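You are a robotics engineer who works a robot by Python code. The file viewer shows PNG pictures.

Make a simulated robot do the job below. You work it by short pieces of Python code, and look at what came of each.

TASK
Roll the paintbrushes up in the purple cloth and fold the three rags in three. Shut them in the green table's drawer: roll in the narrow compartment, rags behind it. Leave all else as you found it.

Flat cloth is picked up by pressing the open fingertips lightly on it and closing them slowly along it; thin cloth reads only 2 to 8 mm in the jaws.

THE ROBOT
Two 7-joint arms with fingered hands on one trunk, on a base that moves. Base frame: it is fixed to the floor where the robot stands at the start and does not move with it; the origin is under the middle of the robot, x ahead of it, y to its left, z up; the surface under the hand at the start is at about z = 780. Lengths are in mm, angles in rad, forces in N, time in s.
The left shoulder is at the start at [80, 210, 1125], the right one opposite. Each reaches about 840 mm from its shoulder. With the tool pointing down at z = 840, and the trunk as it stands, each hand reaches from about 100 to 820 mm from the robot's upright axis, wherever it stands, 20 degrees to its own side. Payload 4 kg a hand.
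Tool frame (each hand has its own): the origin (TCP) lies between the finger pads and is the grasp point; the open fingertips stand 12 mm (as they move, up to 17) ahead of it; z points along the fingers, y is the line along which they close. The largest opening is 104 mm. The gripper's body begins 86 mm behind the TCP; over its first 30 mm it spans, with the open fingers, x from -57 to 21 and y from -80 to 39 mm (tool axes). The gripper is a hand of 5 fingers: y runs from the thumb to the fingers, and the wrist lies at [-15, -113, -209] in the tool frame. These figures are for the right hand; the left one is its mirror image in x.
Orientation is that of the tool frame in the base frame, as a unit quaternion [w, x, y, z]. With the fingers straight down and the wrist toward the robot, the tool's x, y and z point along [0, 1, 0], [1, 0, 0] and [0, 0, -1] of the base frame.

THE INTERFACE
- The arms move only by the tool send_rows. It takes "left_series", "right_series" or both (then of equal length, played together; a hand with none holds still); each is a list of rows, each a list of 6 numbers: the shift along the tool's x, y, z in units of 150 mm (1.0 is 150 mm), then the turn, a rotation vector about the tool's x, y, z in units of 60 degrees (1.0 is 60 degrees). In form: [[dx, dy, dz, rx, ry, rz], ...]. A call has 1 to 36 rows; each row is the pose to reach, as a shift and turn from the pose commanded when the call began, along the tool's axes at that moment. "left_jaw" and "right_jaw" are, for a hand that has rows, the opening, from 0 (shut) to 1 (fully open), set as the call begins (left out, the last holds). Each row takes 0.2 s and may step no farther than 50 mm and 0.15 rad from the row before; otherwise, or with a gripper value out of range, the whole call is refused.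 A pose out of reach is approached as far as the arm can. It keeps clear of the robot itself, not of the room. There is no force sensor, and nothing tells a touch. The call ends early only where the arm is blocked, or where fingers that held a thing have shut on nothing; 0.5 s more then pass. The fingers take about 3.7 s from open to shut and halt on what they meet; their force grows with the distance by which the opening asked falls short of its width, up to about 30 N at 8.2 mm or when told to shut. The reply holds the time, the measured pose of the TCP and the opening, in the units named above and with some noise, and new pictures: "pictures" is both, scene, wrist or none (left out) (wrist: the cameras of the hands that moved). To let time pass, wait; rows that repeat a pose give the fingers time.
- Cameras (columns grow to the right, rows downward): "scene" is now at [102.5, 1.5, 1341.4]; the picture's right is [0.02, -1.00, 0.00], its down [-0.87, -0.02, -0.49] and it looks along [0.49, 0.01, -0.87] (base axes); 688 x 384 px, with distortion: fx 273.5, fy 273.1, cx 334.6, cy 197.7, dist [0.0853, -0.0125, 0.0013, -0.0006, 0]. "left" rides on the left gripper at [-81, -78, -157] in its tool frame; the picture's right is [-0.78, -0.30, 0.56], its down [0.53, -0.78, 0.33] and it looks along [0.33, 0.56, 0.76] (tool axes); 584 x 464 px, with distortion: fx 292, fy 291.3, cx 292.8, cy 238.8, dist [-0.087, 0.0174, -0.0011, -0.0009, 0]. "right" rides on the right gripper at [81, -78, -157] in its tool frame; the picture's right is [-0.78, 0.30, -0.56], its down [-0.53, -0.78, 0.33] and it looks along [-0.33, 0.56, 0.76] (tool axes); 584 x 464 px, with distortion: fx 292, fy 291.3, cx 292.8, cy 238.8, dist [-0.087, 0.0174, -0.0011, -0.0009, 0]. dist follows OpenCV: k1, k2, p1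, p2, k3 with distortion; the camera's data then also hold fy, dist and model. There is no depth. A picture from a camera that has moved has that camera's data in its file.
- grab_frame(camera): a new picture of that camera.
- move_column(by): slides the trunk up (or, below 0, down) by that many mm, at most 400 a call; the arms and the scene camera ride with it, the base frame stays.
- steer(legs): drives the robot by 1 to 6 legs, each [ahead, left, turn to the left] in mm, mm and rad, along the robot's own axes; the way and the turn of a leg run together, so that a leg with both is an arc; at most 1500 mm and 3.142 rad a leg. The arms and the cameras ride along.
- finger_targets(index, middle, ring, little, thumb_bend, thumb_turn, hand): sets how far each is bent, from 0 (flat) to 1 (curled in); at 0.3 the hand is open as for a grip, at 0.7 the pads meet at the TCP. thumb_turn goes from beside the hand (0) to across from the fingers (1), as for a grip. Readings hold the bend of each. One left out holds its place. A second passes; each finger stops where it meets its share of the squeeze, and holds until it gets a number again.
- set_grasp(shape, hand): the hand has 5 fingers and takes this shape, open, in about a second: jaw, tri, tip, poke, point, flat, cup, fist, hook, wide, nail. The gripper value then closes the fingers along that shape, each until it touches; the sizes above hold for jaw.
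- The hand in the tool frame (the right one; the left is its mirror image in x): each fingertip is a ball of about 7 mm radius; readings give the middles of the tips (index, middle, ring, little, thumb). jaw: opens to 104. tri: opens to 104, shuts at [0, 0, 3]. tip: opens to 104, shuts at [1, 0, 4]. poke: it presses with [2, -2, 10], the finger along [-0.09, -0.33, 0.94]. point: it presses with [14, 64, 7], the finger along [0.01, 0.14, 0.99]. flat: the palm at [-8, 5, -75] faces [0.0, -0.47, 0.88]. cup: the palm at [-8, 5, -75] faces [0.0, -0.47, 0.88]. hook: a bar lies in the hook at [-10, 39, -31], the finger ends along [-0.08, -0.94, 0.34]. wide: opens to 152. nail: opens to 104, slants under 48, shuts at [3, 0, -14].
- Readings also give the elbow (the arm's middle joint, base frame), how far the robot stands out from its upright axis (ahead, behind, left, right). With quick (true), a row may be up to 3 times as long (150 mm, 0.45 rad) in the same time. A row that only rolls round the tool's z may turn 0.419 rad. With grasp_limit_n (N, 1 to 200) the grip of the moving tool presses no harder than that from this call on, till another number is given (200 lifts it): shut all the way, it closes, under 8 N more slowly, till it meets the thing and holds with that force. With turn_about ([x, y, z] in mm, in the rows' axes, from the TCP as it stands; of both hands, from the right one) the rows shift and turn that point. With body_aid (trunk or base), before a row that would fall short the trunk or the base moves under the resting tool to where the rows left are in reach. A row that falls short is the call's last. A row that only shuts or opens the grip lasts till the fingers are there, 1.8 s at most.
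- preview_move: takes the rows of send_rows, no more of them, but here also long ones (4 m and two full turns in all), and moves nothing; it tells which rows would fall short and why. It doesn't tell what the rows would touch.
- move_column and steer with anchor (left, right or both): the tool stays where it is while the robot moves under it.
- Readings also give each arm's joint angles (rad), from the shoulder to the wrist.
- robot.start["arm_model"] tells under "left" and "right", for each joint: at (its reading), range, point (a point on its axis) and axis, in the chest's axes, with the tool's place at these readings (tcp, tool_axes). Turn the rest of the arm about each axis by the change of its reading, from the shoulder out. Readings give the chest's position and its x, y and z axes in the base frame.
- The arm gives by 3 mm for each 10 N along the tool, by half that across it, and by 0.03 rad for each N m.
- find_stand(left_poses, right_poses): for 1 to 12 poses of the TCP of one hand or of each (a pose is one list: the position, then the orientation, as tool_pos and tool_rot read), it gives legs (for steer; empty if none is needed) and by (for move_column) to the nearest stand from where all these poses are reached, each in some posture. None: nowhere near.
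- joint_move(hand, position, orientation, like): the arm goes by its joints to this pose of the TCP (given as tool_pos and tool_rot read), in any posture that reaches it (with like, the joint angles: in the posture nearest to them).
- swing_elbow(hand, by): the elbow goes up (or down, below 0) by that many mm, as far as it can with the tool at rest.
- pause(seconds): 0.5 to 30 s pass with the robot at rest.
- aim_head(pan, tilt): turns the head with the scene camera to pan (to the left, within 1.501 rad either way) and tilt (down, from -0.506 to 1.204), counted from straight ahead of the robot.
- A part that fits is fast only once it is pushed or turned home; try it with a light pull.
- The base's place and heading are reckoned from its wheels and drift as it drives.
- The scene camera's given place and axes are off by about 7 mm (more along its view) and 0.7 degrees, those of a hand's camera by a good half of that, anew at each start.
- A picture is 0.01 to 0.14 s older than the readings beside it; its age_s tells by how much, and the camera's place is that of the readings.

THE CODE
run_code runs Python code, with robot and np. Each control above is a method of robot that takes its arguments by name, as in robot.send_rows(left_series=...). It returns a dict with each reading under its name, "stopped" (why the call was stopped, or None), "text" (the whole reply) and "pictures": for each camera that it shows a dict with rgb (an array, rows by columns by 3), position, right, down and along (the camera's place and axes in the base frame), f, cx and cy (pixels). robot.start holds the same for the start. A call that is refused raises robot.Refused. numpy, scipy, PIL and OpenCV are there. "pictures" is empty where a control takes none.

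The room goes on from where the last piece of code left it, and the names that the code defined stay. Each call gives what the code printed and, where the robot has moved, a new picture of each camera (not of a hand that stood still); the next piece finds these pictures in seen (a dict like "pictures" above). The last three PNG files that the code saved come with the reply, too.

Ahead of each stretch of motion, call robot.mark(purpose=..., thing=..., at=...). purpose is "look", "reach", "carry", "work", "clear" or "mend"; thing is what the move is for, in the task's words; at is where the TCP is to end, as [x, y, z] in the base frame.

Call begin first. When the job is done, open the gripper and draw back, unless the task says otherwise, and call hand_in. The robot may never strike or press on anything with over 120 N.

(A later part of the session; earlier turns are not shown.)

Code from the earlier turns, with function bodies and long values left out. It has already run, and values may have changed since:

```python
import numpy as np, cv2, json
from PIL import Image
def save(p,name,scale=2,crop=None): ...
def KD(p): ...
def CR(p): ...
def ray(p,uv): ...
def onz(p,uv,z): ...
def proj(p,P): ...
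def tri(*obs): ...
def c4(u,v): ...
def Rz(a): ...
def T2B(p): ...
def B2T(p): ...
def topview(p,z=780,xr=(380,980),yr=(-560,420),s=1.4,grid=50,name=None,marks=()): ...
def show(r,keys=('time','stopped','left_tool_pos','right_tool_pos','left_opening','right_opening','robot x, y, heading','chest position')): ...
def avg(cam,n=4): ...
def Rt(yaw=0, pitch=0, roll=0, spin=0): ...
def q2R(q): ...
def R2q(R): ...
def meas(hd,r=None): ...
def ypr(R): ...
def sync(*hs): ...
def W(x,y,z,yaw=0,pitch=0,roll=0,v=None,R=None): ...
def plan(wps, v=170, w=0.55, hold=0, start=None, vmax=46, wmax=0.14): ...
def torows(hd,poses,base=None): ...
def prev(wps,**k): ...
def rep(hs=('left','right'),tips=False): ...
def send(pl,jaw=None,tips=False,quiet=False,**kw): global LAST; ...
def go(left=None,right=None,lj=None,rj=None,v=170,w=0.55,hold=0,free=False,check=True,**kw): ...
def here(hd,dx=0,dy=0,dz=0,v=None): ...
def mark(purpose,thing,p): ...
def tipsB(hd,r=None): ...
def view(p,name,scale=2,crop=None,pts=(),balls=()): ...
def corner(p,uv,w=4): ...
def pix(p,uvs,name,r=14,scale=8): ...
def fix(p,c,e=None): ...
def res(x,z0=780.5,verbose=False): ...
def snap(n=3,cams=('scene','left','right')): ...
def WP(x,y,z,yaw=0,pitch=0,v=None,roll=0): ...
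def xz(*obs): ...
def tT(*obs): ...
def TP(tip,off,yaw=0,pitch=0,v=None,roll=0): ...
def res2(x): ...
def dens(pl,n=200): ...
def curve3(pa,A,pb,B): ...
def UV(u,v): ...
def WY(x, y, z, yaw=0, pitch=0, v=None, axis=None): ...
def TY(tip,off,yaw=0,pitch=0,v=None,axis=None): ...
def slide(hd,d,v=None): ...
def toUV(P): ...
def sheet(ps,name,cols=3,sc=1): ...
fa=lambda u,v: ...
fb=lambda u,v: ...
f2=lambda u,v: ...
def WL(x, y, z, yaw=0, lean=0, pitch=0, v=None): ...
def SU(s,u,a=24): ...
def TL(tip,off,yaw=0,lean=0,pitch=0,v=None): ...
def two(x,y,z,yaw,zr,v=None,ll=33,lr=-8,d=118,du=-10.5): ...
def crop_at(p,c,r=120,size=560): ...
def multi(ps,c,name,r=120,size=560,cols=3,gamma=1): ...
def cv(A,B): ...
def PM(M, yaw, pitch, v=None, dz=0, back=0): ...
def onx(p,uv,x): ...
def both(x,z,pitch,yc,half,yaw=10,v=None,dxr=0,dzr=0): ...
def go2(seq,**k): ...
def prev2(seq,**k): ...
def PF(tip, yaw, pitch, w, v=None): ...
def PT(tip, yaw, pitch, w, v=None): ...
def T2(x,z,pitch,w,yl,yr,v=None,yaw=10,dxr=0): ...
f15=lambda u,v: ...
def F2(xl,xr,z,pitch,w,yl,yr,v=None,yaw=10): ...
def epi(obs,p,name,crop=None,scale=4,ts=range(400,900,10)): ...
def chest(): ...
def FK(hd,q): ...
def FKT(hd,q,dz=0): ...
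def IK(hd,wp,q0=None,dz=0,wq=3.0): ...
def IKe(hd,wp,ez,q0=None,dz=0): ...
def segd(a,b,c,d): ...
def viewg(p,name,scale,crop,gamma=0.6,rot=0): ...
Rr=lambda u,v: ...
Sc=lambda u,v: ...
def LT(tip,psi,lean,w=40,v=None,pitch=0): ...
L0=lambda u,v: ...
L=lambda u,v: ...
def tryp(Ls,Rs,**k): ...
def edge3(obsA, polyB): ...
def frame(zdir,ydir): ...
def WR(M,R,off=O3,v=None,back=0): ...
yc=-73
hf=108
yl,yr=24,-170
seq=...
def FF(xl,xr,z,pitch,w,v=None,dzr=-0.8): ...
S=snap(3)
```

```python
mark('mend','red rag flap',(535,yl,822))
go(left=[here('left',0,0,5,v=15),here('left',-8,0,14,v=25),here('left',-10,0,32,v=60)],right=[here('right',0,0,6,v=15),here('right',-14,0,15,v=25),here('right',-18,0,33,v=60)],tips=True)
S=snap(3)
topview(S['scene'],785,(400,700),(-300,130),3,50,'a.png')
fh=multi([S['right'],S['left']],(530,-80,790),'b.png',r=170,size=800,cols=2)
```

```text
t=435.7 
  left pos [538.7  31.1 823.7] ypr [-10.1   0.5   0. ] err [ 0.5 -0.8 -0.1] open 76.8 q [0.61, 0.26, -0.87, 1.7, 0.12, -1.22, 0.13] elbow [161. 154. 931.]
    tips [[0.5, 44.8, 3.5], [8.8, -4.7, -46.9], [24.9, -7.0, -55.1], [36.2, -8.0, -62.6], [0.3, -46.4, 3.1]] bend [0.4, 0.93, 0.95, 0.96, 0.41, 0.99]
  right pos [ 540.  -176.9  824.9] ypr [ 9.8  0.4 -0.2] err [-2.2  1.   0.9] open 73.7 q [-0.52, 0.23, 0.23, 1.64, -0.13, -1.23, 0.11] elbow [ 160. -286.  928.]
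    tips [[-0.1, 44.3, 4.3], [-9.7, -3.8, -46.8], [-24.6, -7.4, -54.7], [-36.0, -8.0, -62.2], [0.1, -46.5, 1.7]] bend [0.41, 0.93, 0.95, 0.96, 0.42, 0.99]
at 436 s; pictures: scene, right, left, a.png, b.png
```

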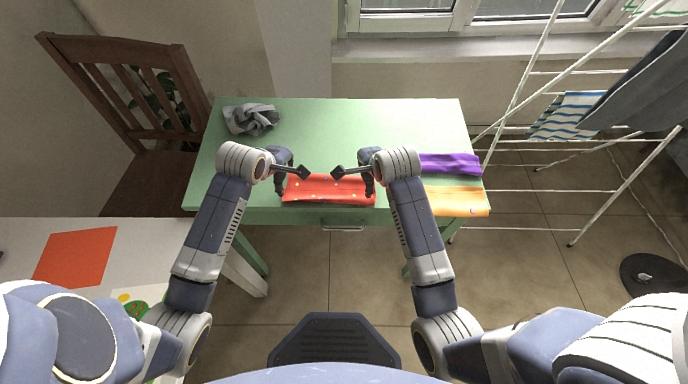

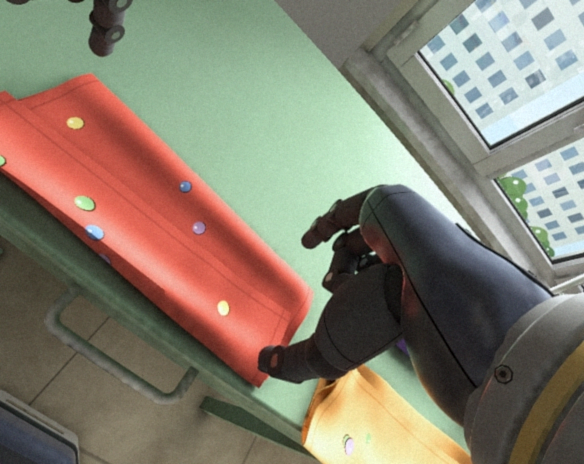

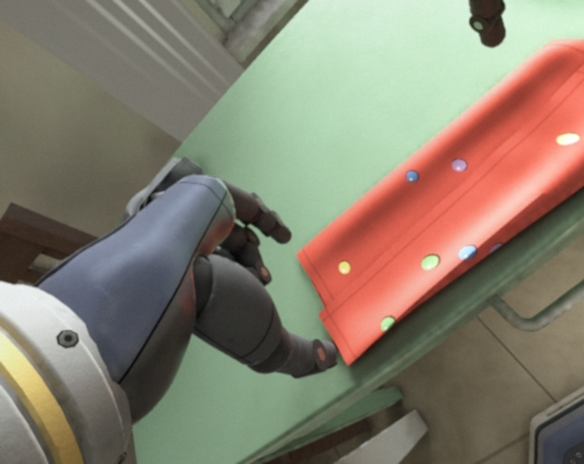

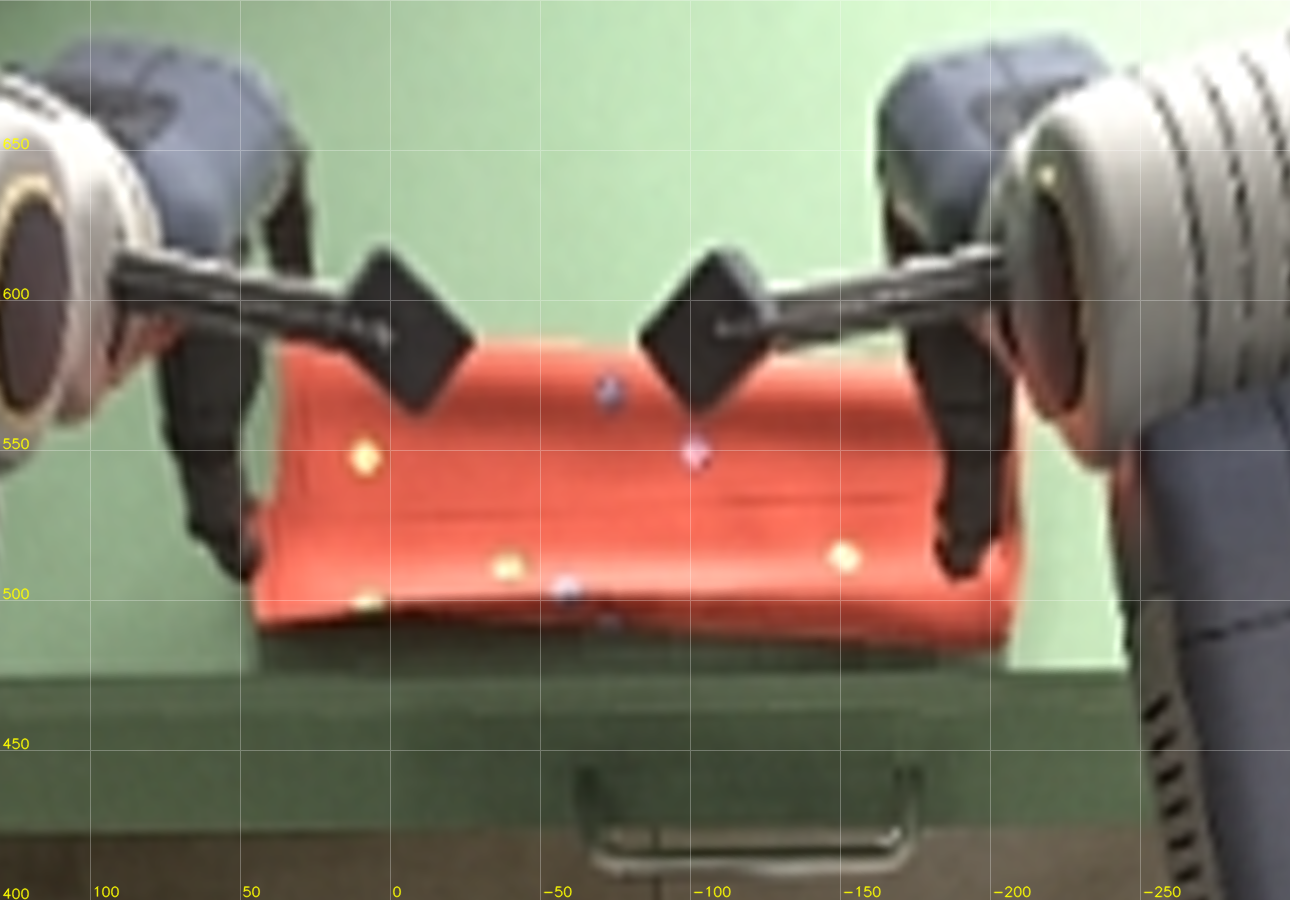

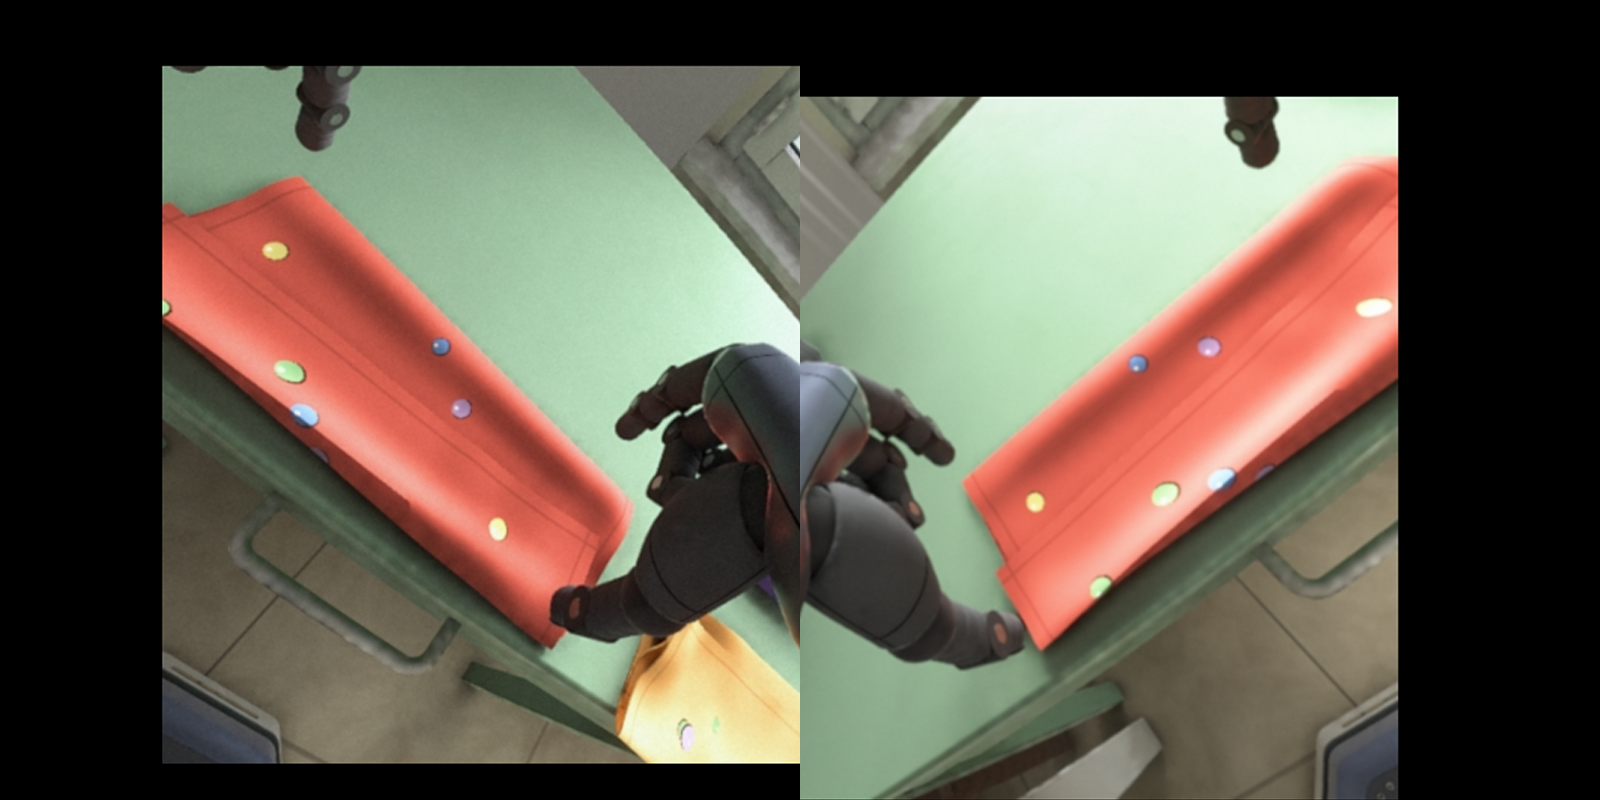

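```python
yl,yr=14,-182
seq=[FF(572,570,812,18,14,v=60),FF(566,563,797,25,14,v=40),FF(566,563,787.5,25,14,v=15),FF(521,522,787.5,25,14,v=35)]
prev2(seq)
mark('mend','red rag flap',seq[-1][0]['p'])
go(left=[here('left',8,-3,-3,v=12)],right=[here('right',8,0,-3,v=12)],lj=14,rj=14,quiet=True)
go2(seq,tips=True)
S=snap(3)
topview(S['scene'],785,(380,680),(-300,130),3,50,'a.png')
fh=multi([S['right'],S['left']],(490,-80,790),'b.png',r=170,size=800,cols=2)
```

```text
['every row is in reach', 'left fingertips at the last pose, as now bent (base frame): [[522.0, 169.0, 775.0], [498.0, 175.0, 841.0], [497.0, 191.0, 850.0], [497.0, 202.0, 857.0], [440.0, 159.0, 814.0]]']
t=440.5 
  left pos [509.6  15.2 797.6] ypr [-9.8 24.7  0.1] err [-0.1 -0.8  0.3] open 17.1 q [0.4, 0.52, -0.86, 1.43, 0.33, -1.57, 0.3] elbow [241. 172. 958.]
    tips [[-1.0, 14.1, 4.4], [7.8, -4.4, -47.2], [25.1, -7.2, -55.9], [36.2, -8.0, -62.6], [0.2, -15.0, 3.4]] bend [0.65, 0.93, 0.95, 0.96, 0.64, 1.0]
  right pos [ 508.9 -183.   798.2] ypr [ 9.7 25.  -0.2] err [-1.8  1.   1.7] open 16.3 q [-0.5, 0.44, 0.29, 1.39, -0.14, -1.6, 0.03] elbow [ 215. -256.  945.]
    tips [[-0.2, 13.2, 3.6], [-9.7, -3.8, -46.8], [-25.3, -7.0, -55.1], [-35.5, -7.8, -62.8], [-0.1, -15.1, 3.3]] bend [0.64, 0.93, 0.95, 0.96, 0.64, 1.0]
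at 440 s; pictures: scene, right, left, a.png, b.png
```

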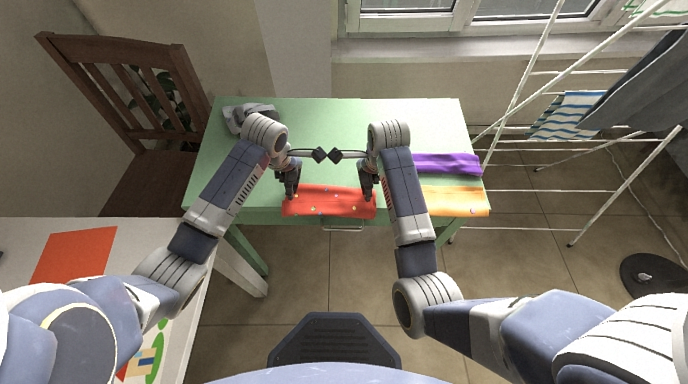

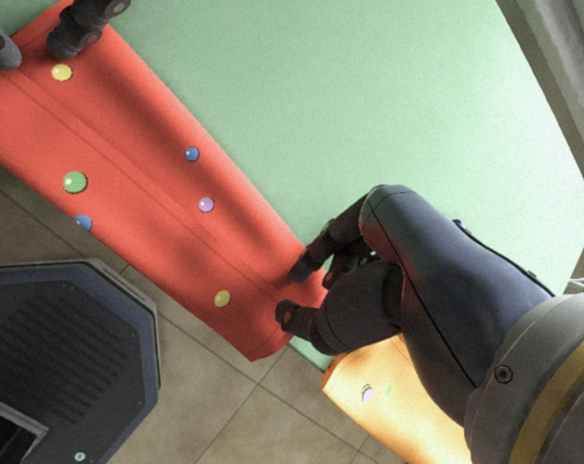

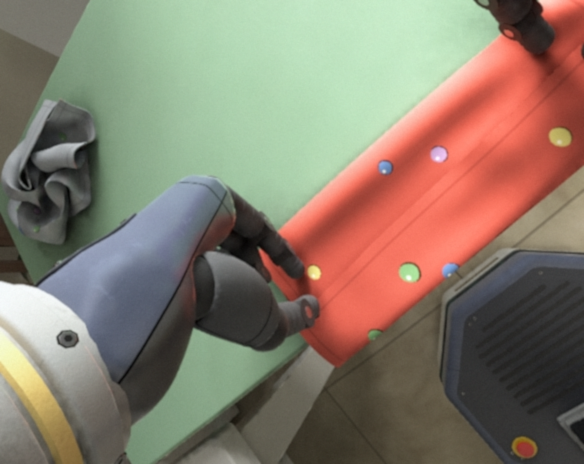

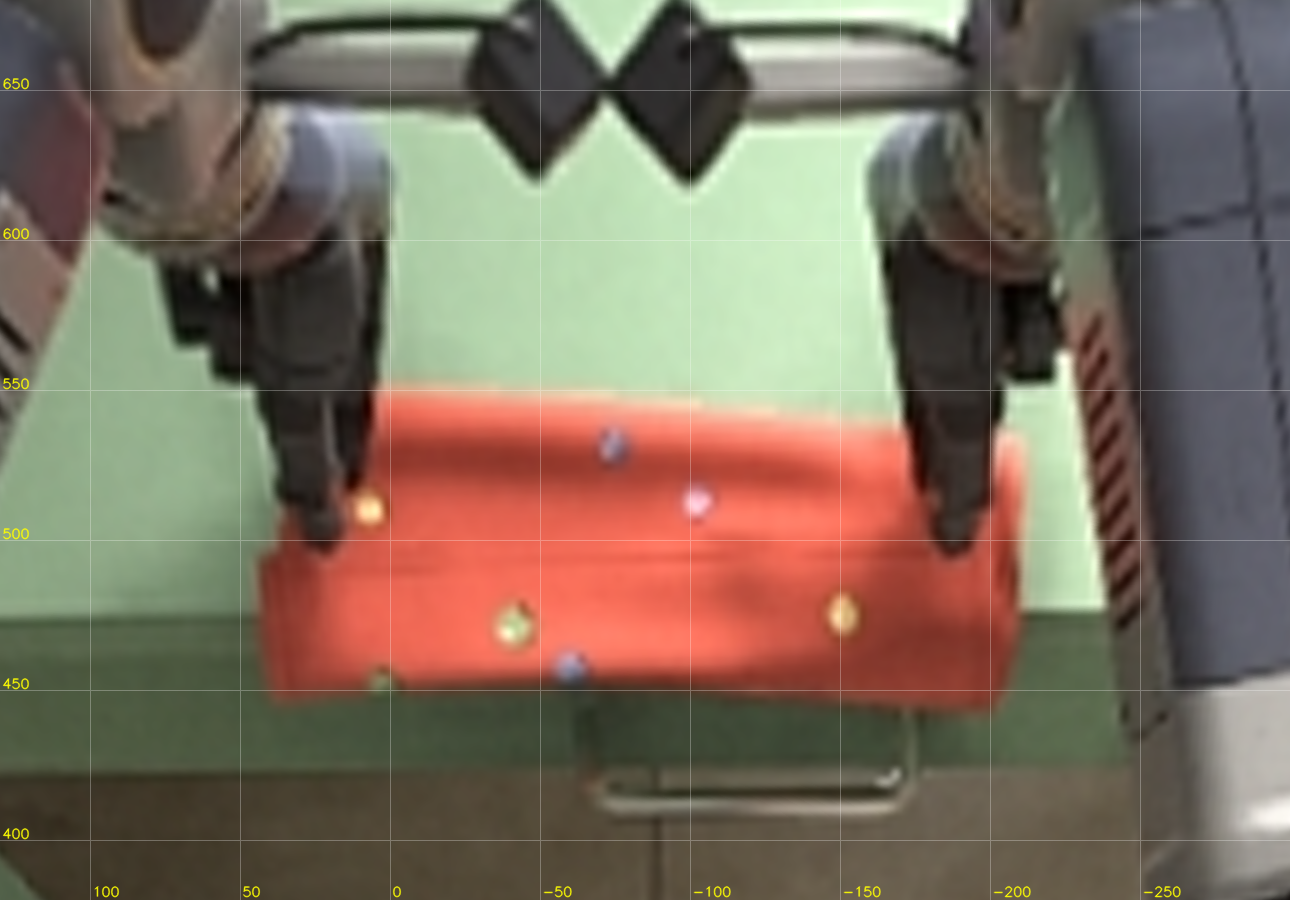

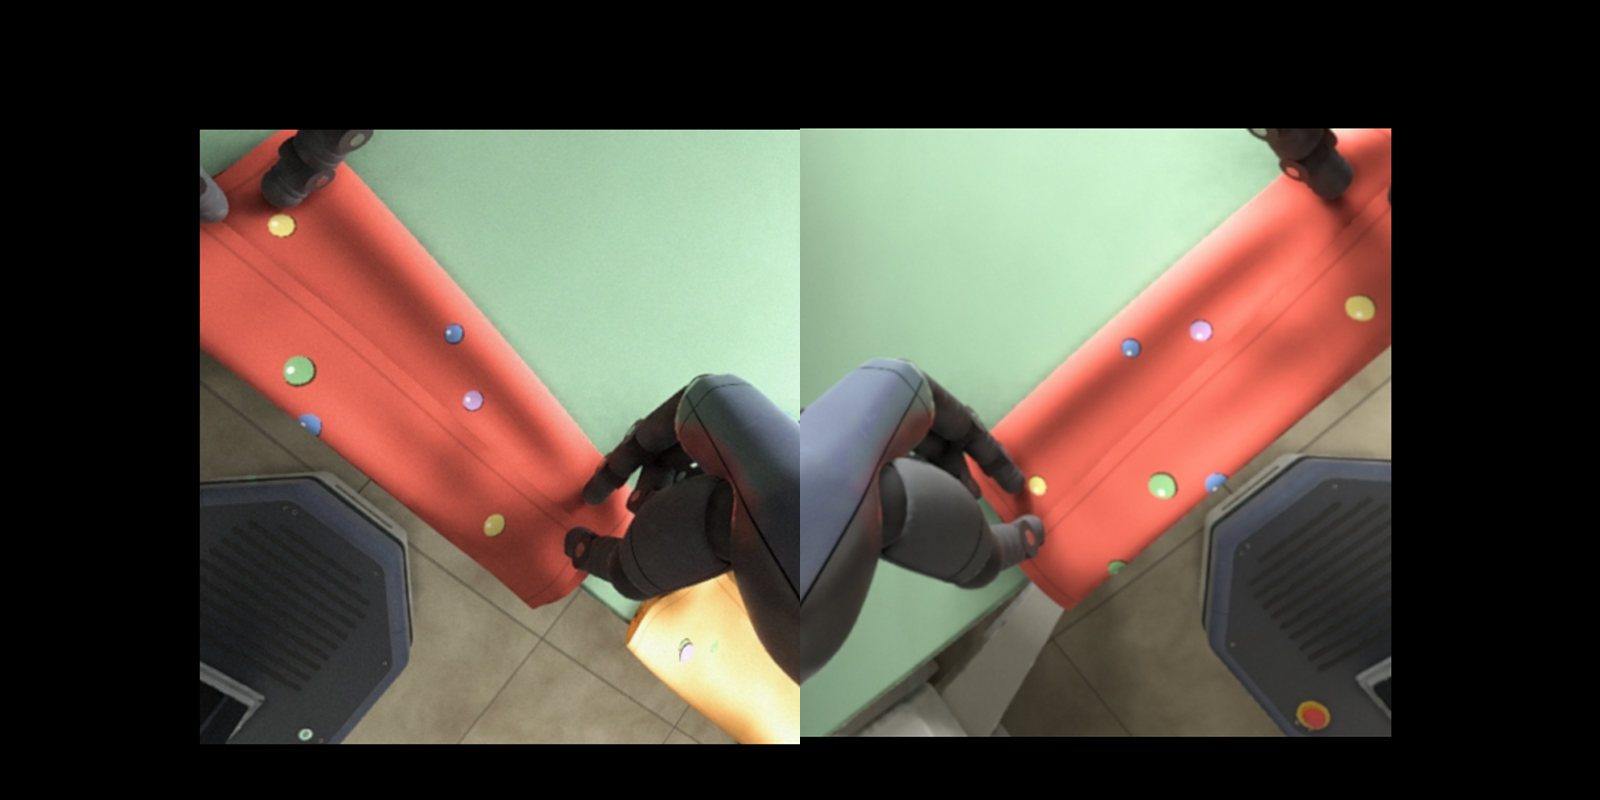

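```python
yl,yr=15.5,-183.5
seq=[FF(520,522,786.8,20,14,v=15,dzr=-0.3),FF(497,502,786.8,20,14,v=25,dzr=-0.3)]
prev2(seq)
go2(seq,tips=True,hold=2)
S=snap(3)
topview(S['scene'],785,(380,680),(-300,130),3,50,'a.png')
fh=multi([S['right'],S['left']],(480,-80,780),'b.png',r=170,size=800,cols=2)
```

```text
['every row is in reach', 'left fingertips at the last pose, as now bent (base frame): [[471.0, 159.0, 787.0], [470.0, 167.0, 841.0], [468.0, 184.0, 850.0], [468.0, 195.0, 856.0], [444.0, 156.0, 798.0]]']
t=442.2 
  left pos [485.5  16.7 796.6] ypr [-9.9 19.7 -0. ] err [ 0.6 -0.9  1.1] open 16.0 q [0.52, 0.37, -0.93, 1.6, 0.22, -1.52, 0.27] elbow [195. 167. 941.]
    tips [[-1.0, 14.1, 4.4], [7.8, -4.4, -47.2], [25.1, -7.2, -55.9], [36.2, -8.0, -62.6], [0.2, -15.0, 3.4]] bend [0.64, 0.93, 0.95, 0.96, 0.64, 1.0]
  right pos [ 488.4 -184.6  797.8] ypr [ 9.8 19.8  0. ] err [-1.6  1.   2.6] open 14.4 q [-0.54, 0.31, 0.29, 1.55, -0.11, -1.54, 0.07] elbow [ 178. -273.  933.]
    tips [[-0.2, 13.2, 3.6], [-9.7, -3.8, -46.8], [-25.3, -7.0, -55.1], [-35.5, -7.8, -62.8], [-0.1, -15.1, 3.3]] bend [0.64, 0.93, 0.95, 0.96, 0.64, 1.0]
at 444 s; pictures: scene, right, left, a.png, b.png
```

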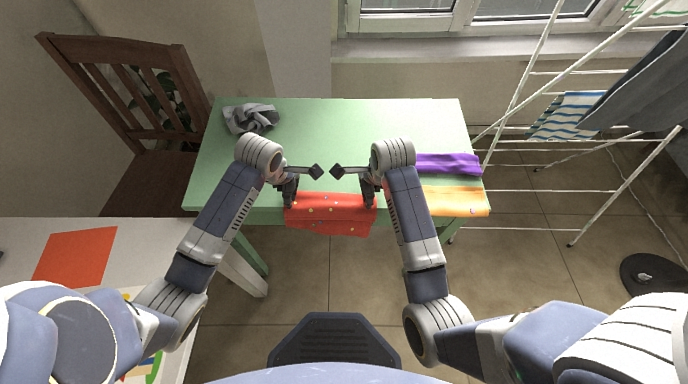

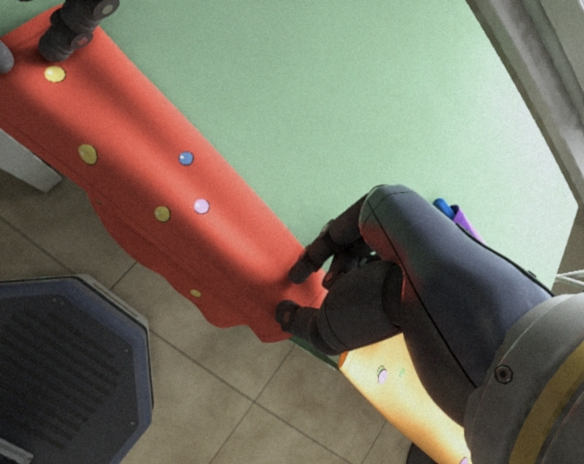

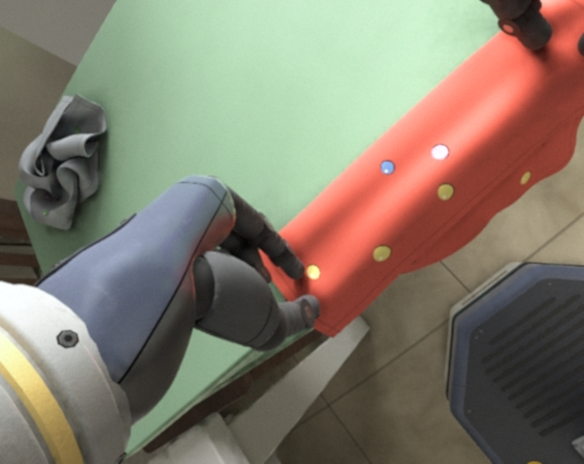

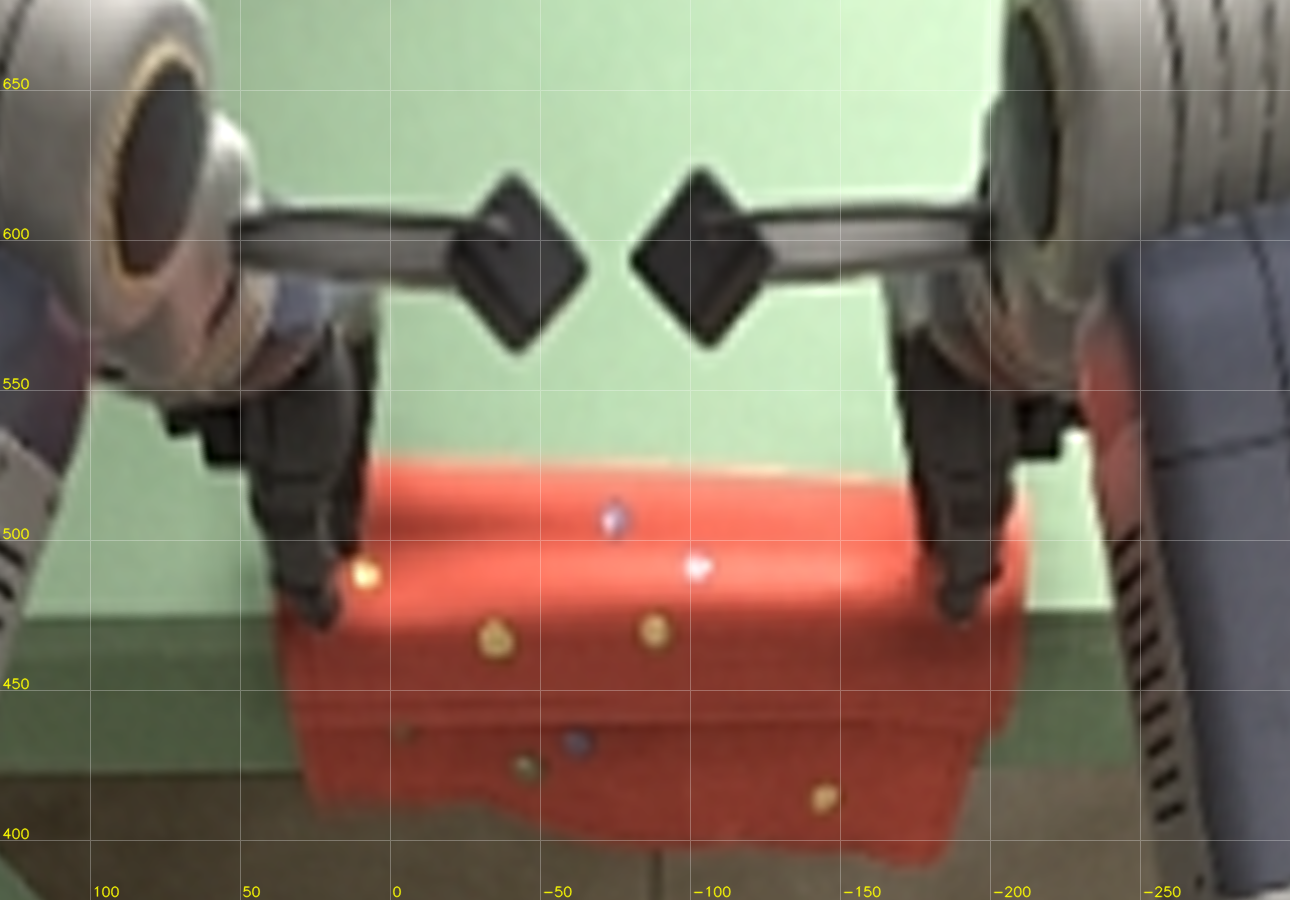

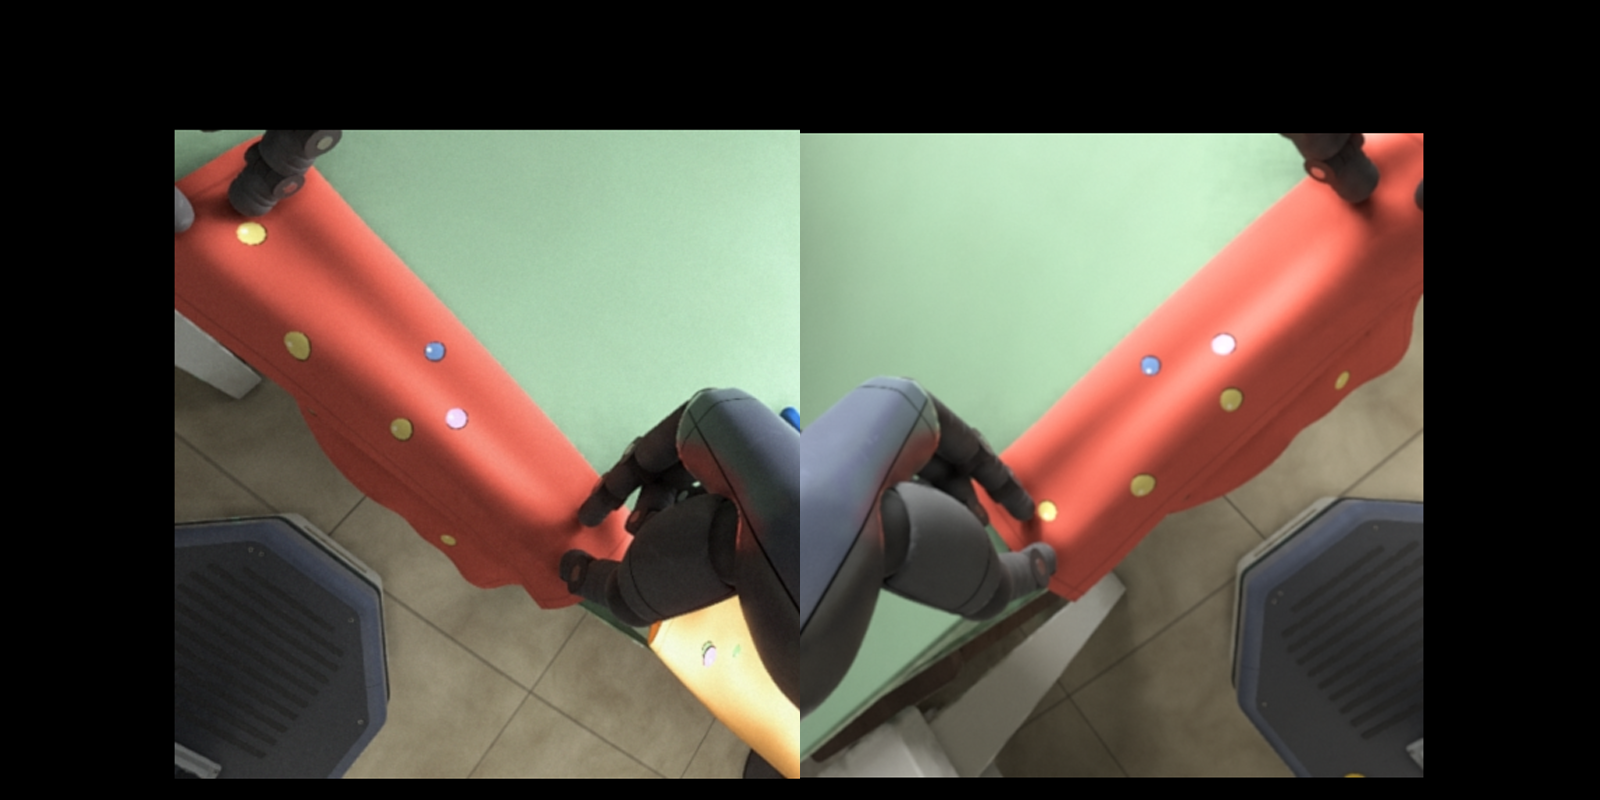

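```python
yl,yr=21,-179
seq=[FF(583,595,786.8,14,14,v=50,dzr=-0.3)]
prev2(seq)
mark('mend','red rag',seq[-1][0]['p'])
go2(seq,tips=True)
S=snap(3)
topview(S['scene'],782,(380,680),(-300,130),3,50,'a.png');
```

```text
['every row is in reach', 'left fingertips at the last pose, as now bent (base frame): [[551.0, 190.0, 787.0], [545.0, 197.0, 841.0], [542.0, 214.0, 849.0], [541.0, 225.0, 856.0], [523.0, 187.0, 795.0]]']
t=446.2 
  left pos [571.2  22.4 795.8] ypr [-10.1  13.7   0.1] err [ 1.1 -0.9  1.6] open 14.1 q [0.4, 0.56, -0.85, 1.34, 0.31, -1.33, 0.26] elbow [249. 177. 964.]
    tips [[0.4, 14.7, 3.9], [7.8, -4.4, -47.2], [25.1, -7.2, -55.9], [36.2, -8.0, -62.6], [0.2, -15.0, 3.4]] bend [0.63, 0.93, 0.95, 0.96, 0.64, 1.0]
  right pos [ 579.7 -180.1  796.2] ypr [ 9.7 13.9 -0.1] err [-2.4  1.1  2.3] open 16.0 q [-0.45, 0.51, 0.28, 1.26, -0.14, -1.35, 0.0] elbow [ 234. -254.  954.]
    tips [[-0.2, 13.2, 3.6], [-9.7, -3.8, -46.8], [-25.3, -7.0, -55.1], [-35.5, -7.8, -62.8], [-0.1, -15.1, 3.3]] bend [0.64, 0.93, 0.95, 0.96, 0.64, 1.0]
at 446 s; pictures: scene, right, left, a.png
```

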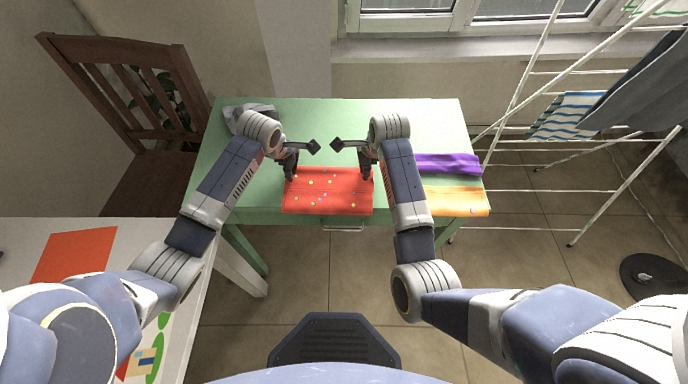

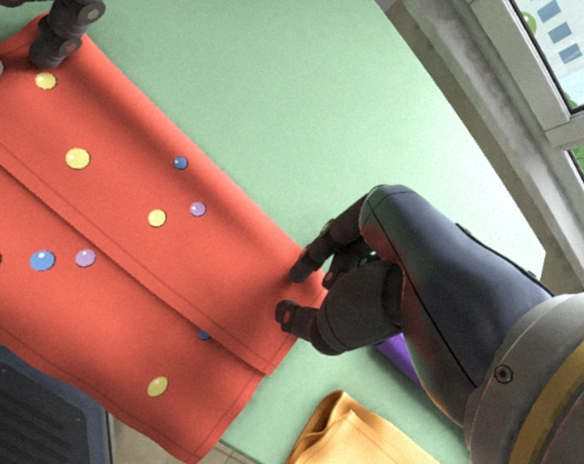

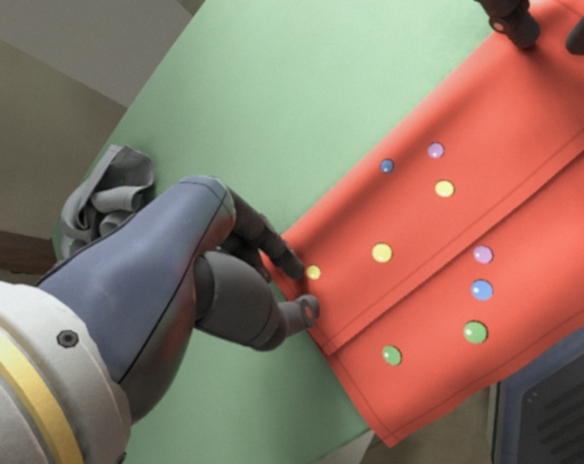

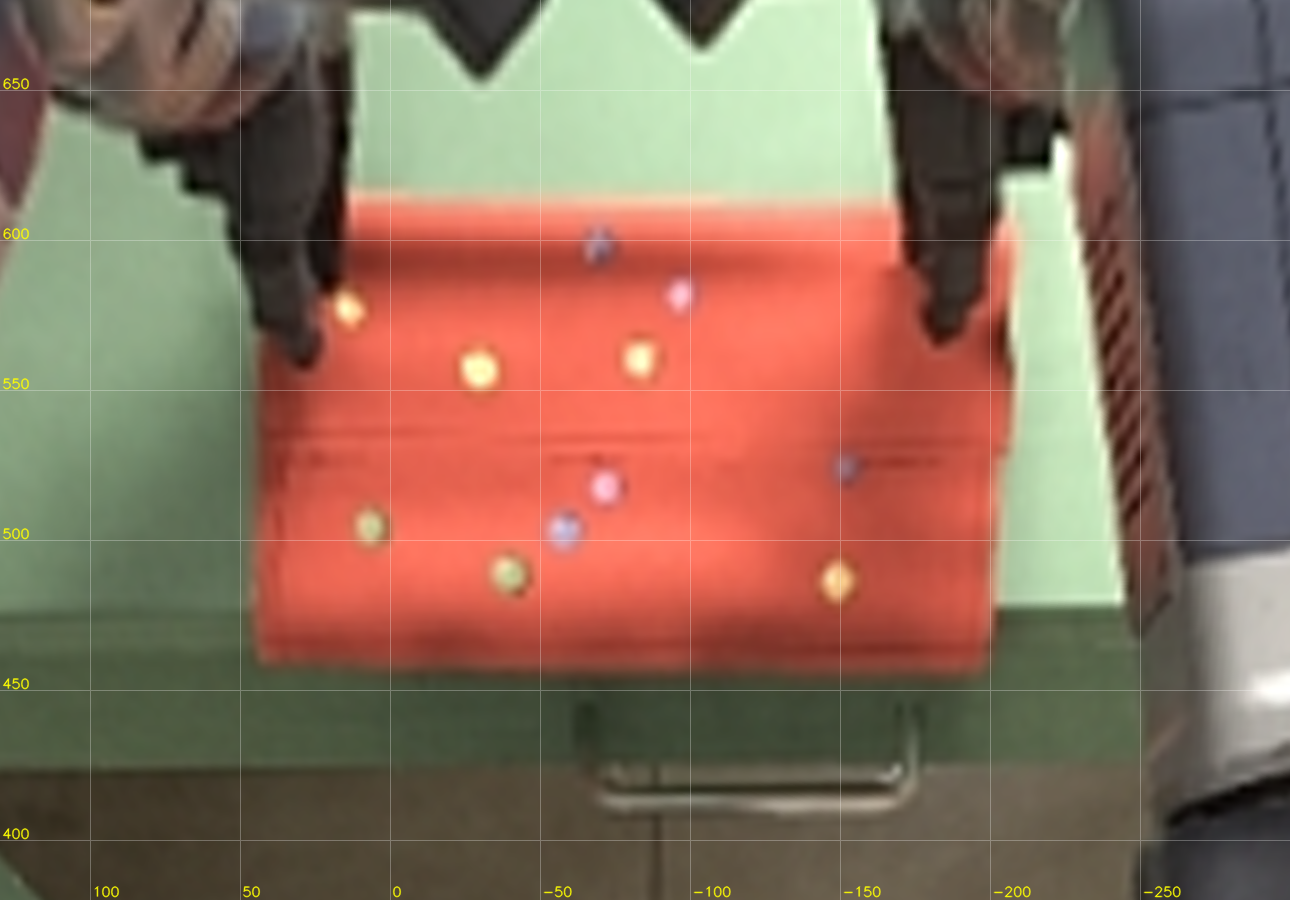

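```python
mark('reach','red rag hem',(485,30,796))
go2([FF(580,595,786.8,14,14,v=15,dzr=-0.3),FF(578,593,800,14,14,v=40)],quiet=True)
yl,yr=31,-186
seq=[T2(500,815,-5,38,yl,yr,v=140),T2(442,795,-18,38,yl,yr,v=120),T2(439,776,-24,38,yl,yr,v=70),T2(446,757,-38,38,yl,yr,v=60),T2(463,761,-40,38,yl,yr,v=50,dxr=1.5),T2(466.5,777,-40,38,yl,yr,v=35,dxr=1.5)]
prev2(seq)
go2(seq,lj=38,rj=38,tips=True)
S=snap(2)
def pair(S,r=60,name='a.png',g=0.7):
    a=crop_at(S['left'],meas('left')[0],r,800)[0]; b=crop_at(S['right'],meas('right')[0],r,800)[0]
    Image.fromarray((255*(np.hstack([a,b])/255.)**g).astype(np.uint8)).save(name)
pair(S)
```

```text
['every row is in reach', 'left fingertips at the last pose, as now bent (base frame): [[470.0, 168.0, 803.0], [421.0, 172.0, 830.0], [412.0, 188.0, 834.0], [405.0, 198.0, 839.0], [446.0, 167.0, 784.0]]']
t=451.4 
  left pos [484.3  27.6 795.9] ypr [-10.1 -39.8   0. ] err [-0.3 -0.2 -0.4] open 37.6 q [-0.31, -0.42, 0.08, 1.67, 0.51, 0.1, -0.46] elbow [-15. 146. 958.]
    tips [[-0.3, 26.0, 3.6], [7.8, -4.4, -47.2], [25.1, -7.2, -55.9], [36.2, -8.0, -62.6], [-0.5, -26.9, 2.7]] bend [0.55, 0.93, 0.95, 0.96, 0.55, 1.0]
  right pos [ 484.1 -181.8  797.5] ypr [ 10.  -39.9  -0.2] err [-2.   1.   1.2] open 38.8 q [-0.29, -0.36, -0.12, 1.65, -1.81, -0.25, 1.82] elbow [  -0. -353.  951.]
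    tips [[-0.4, 26.3, 4.2], [-9.7, -3.8, -46.8], [-25.3, -7.0, -55.1], [-35.5, -7.8, -62.8], [-0.5, -26.1, 2.6]] bend [0.54, 0.93, 0.95, 0.96, 0.55, 1.0]
at 451 s; pictures: scene, right, left, a.png
```

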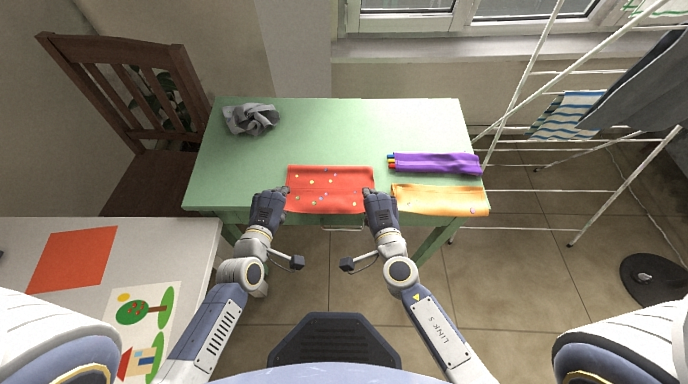

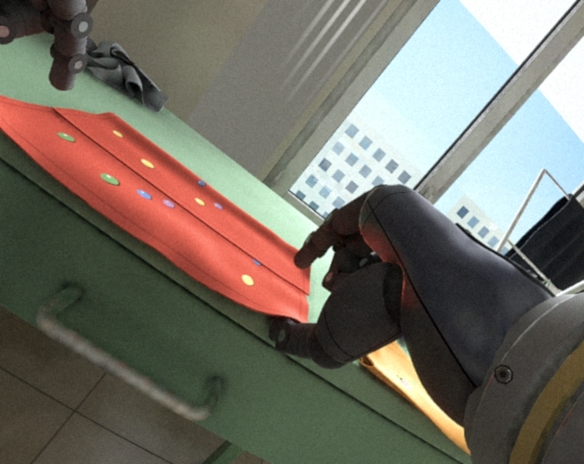

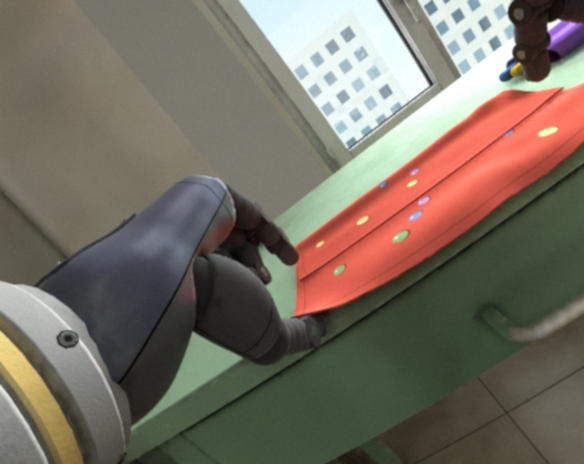

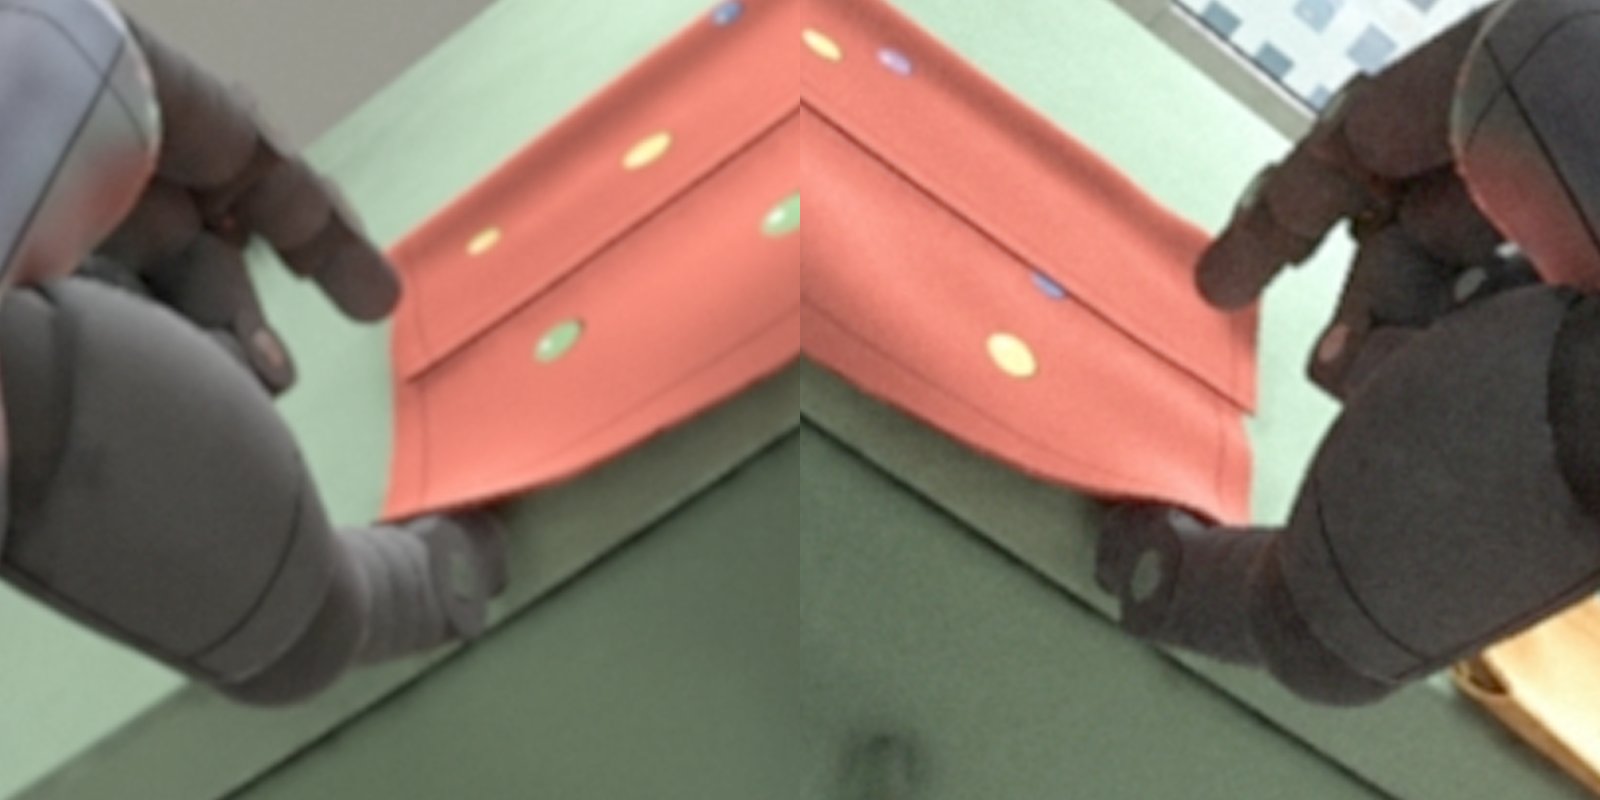

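```python
go2([T2(466.5,782,-40,0,yl,yr,v=15,dxr=1.5)],lj=0,rj=0,hold=6,tips=True,grasp_limit_n=15)
S=snap(2); pair(S,40)
```

```text
t=454.3 
  left pos [470.5  29.5 789.4] ypr [-10.2 -39.9  -0.1] err [ 0.2 -0.8  0.3] open 0.0 q [-0.34, -0.46, 0.09, 1.67, 0.51, 0.15, -0.45] elbow [-24. 154. 964.]
    tips [[-2.0, -1.5, 2.6], [8.1, -4.4, -56.8], [25.1, -6.1, -63.5], [36.8, -6.3, -69.6], [0.3, -13.4, 2.1]] bend [0.71, 1.0, 1.0, 1.0, 0.63, 1.0]
  right pos [ 469.7 -184.8  790.2] ypr [ 10.  -39.9  -0.2] err [-2.1  0.5  1.1] open 0.0 q [-0.37, -0.4, -0.09, 1.64, -1.9, -0.3, 1.94] elbow [  -6. -366.  956.]
    tips [[2.3, 3.4, 3.7], [-8.7, -4.0, -58.0], [-25.4, -6.1, -63.9], [-35.9, -6.7, -69.9], [-1.1, -8.5, 3.6]] bend [0.69, 1.0, 1.0, 1.0, 0.7, 1.0]
at 456 s; pictures: scene, right, left, a.png
```

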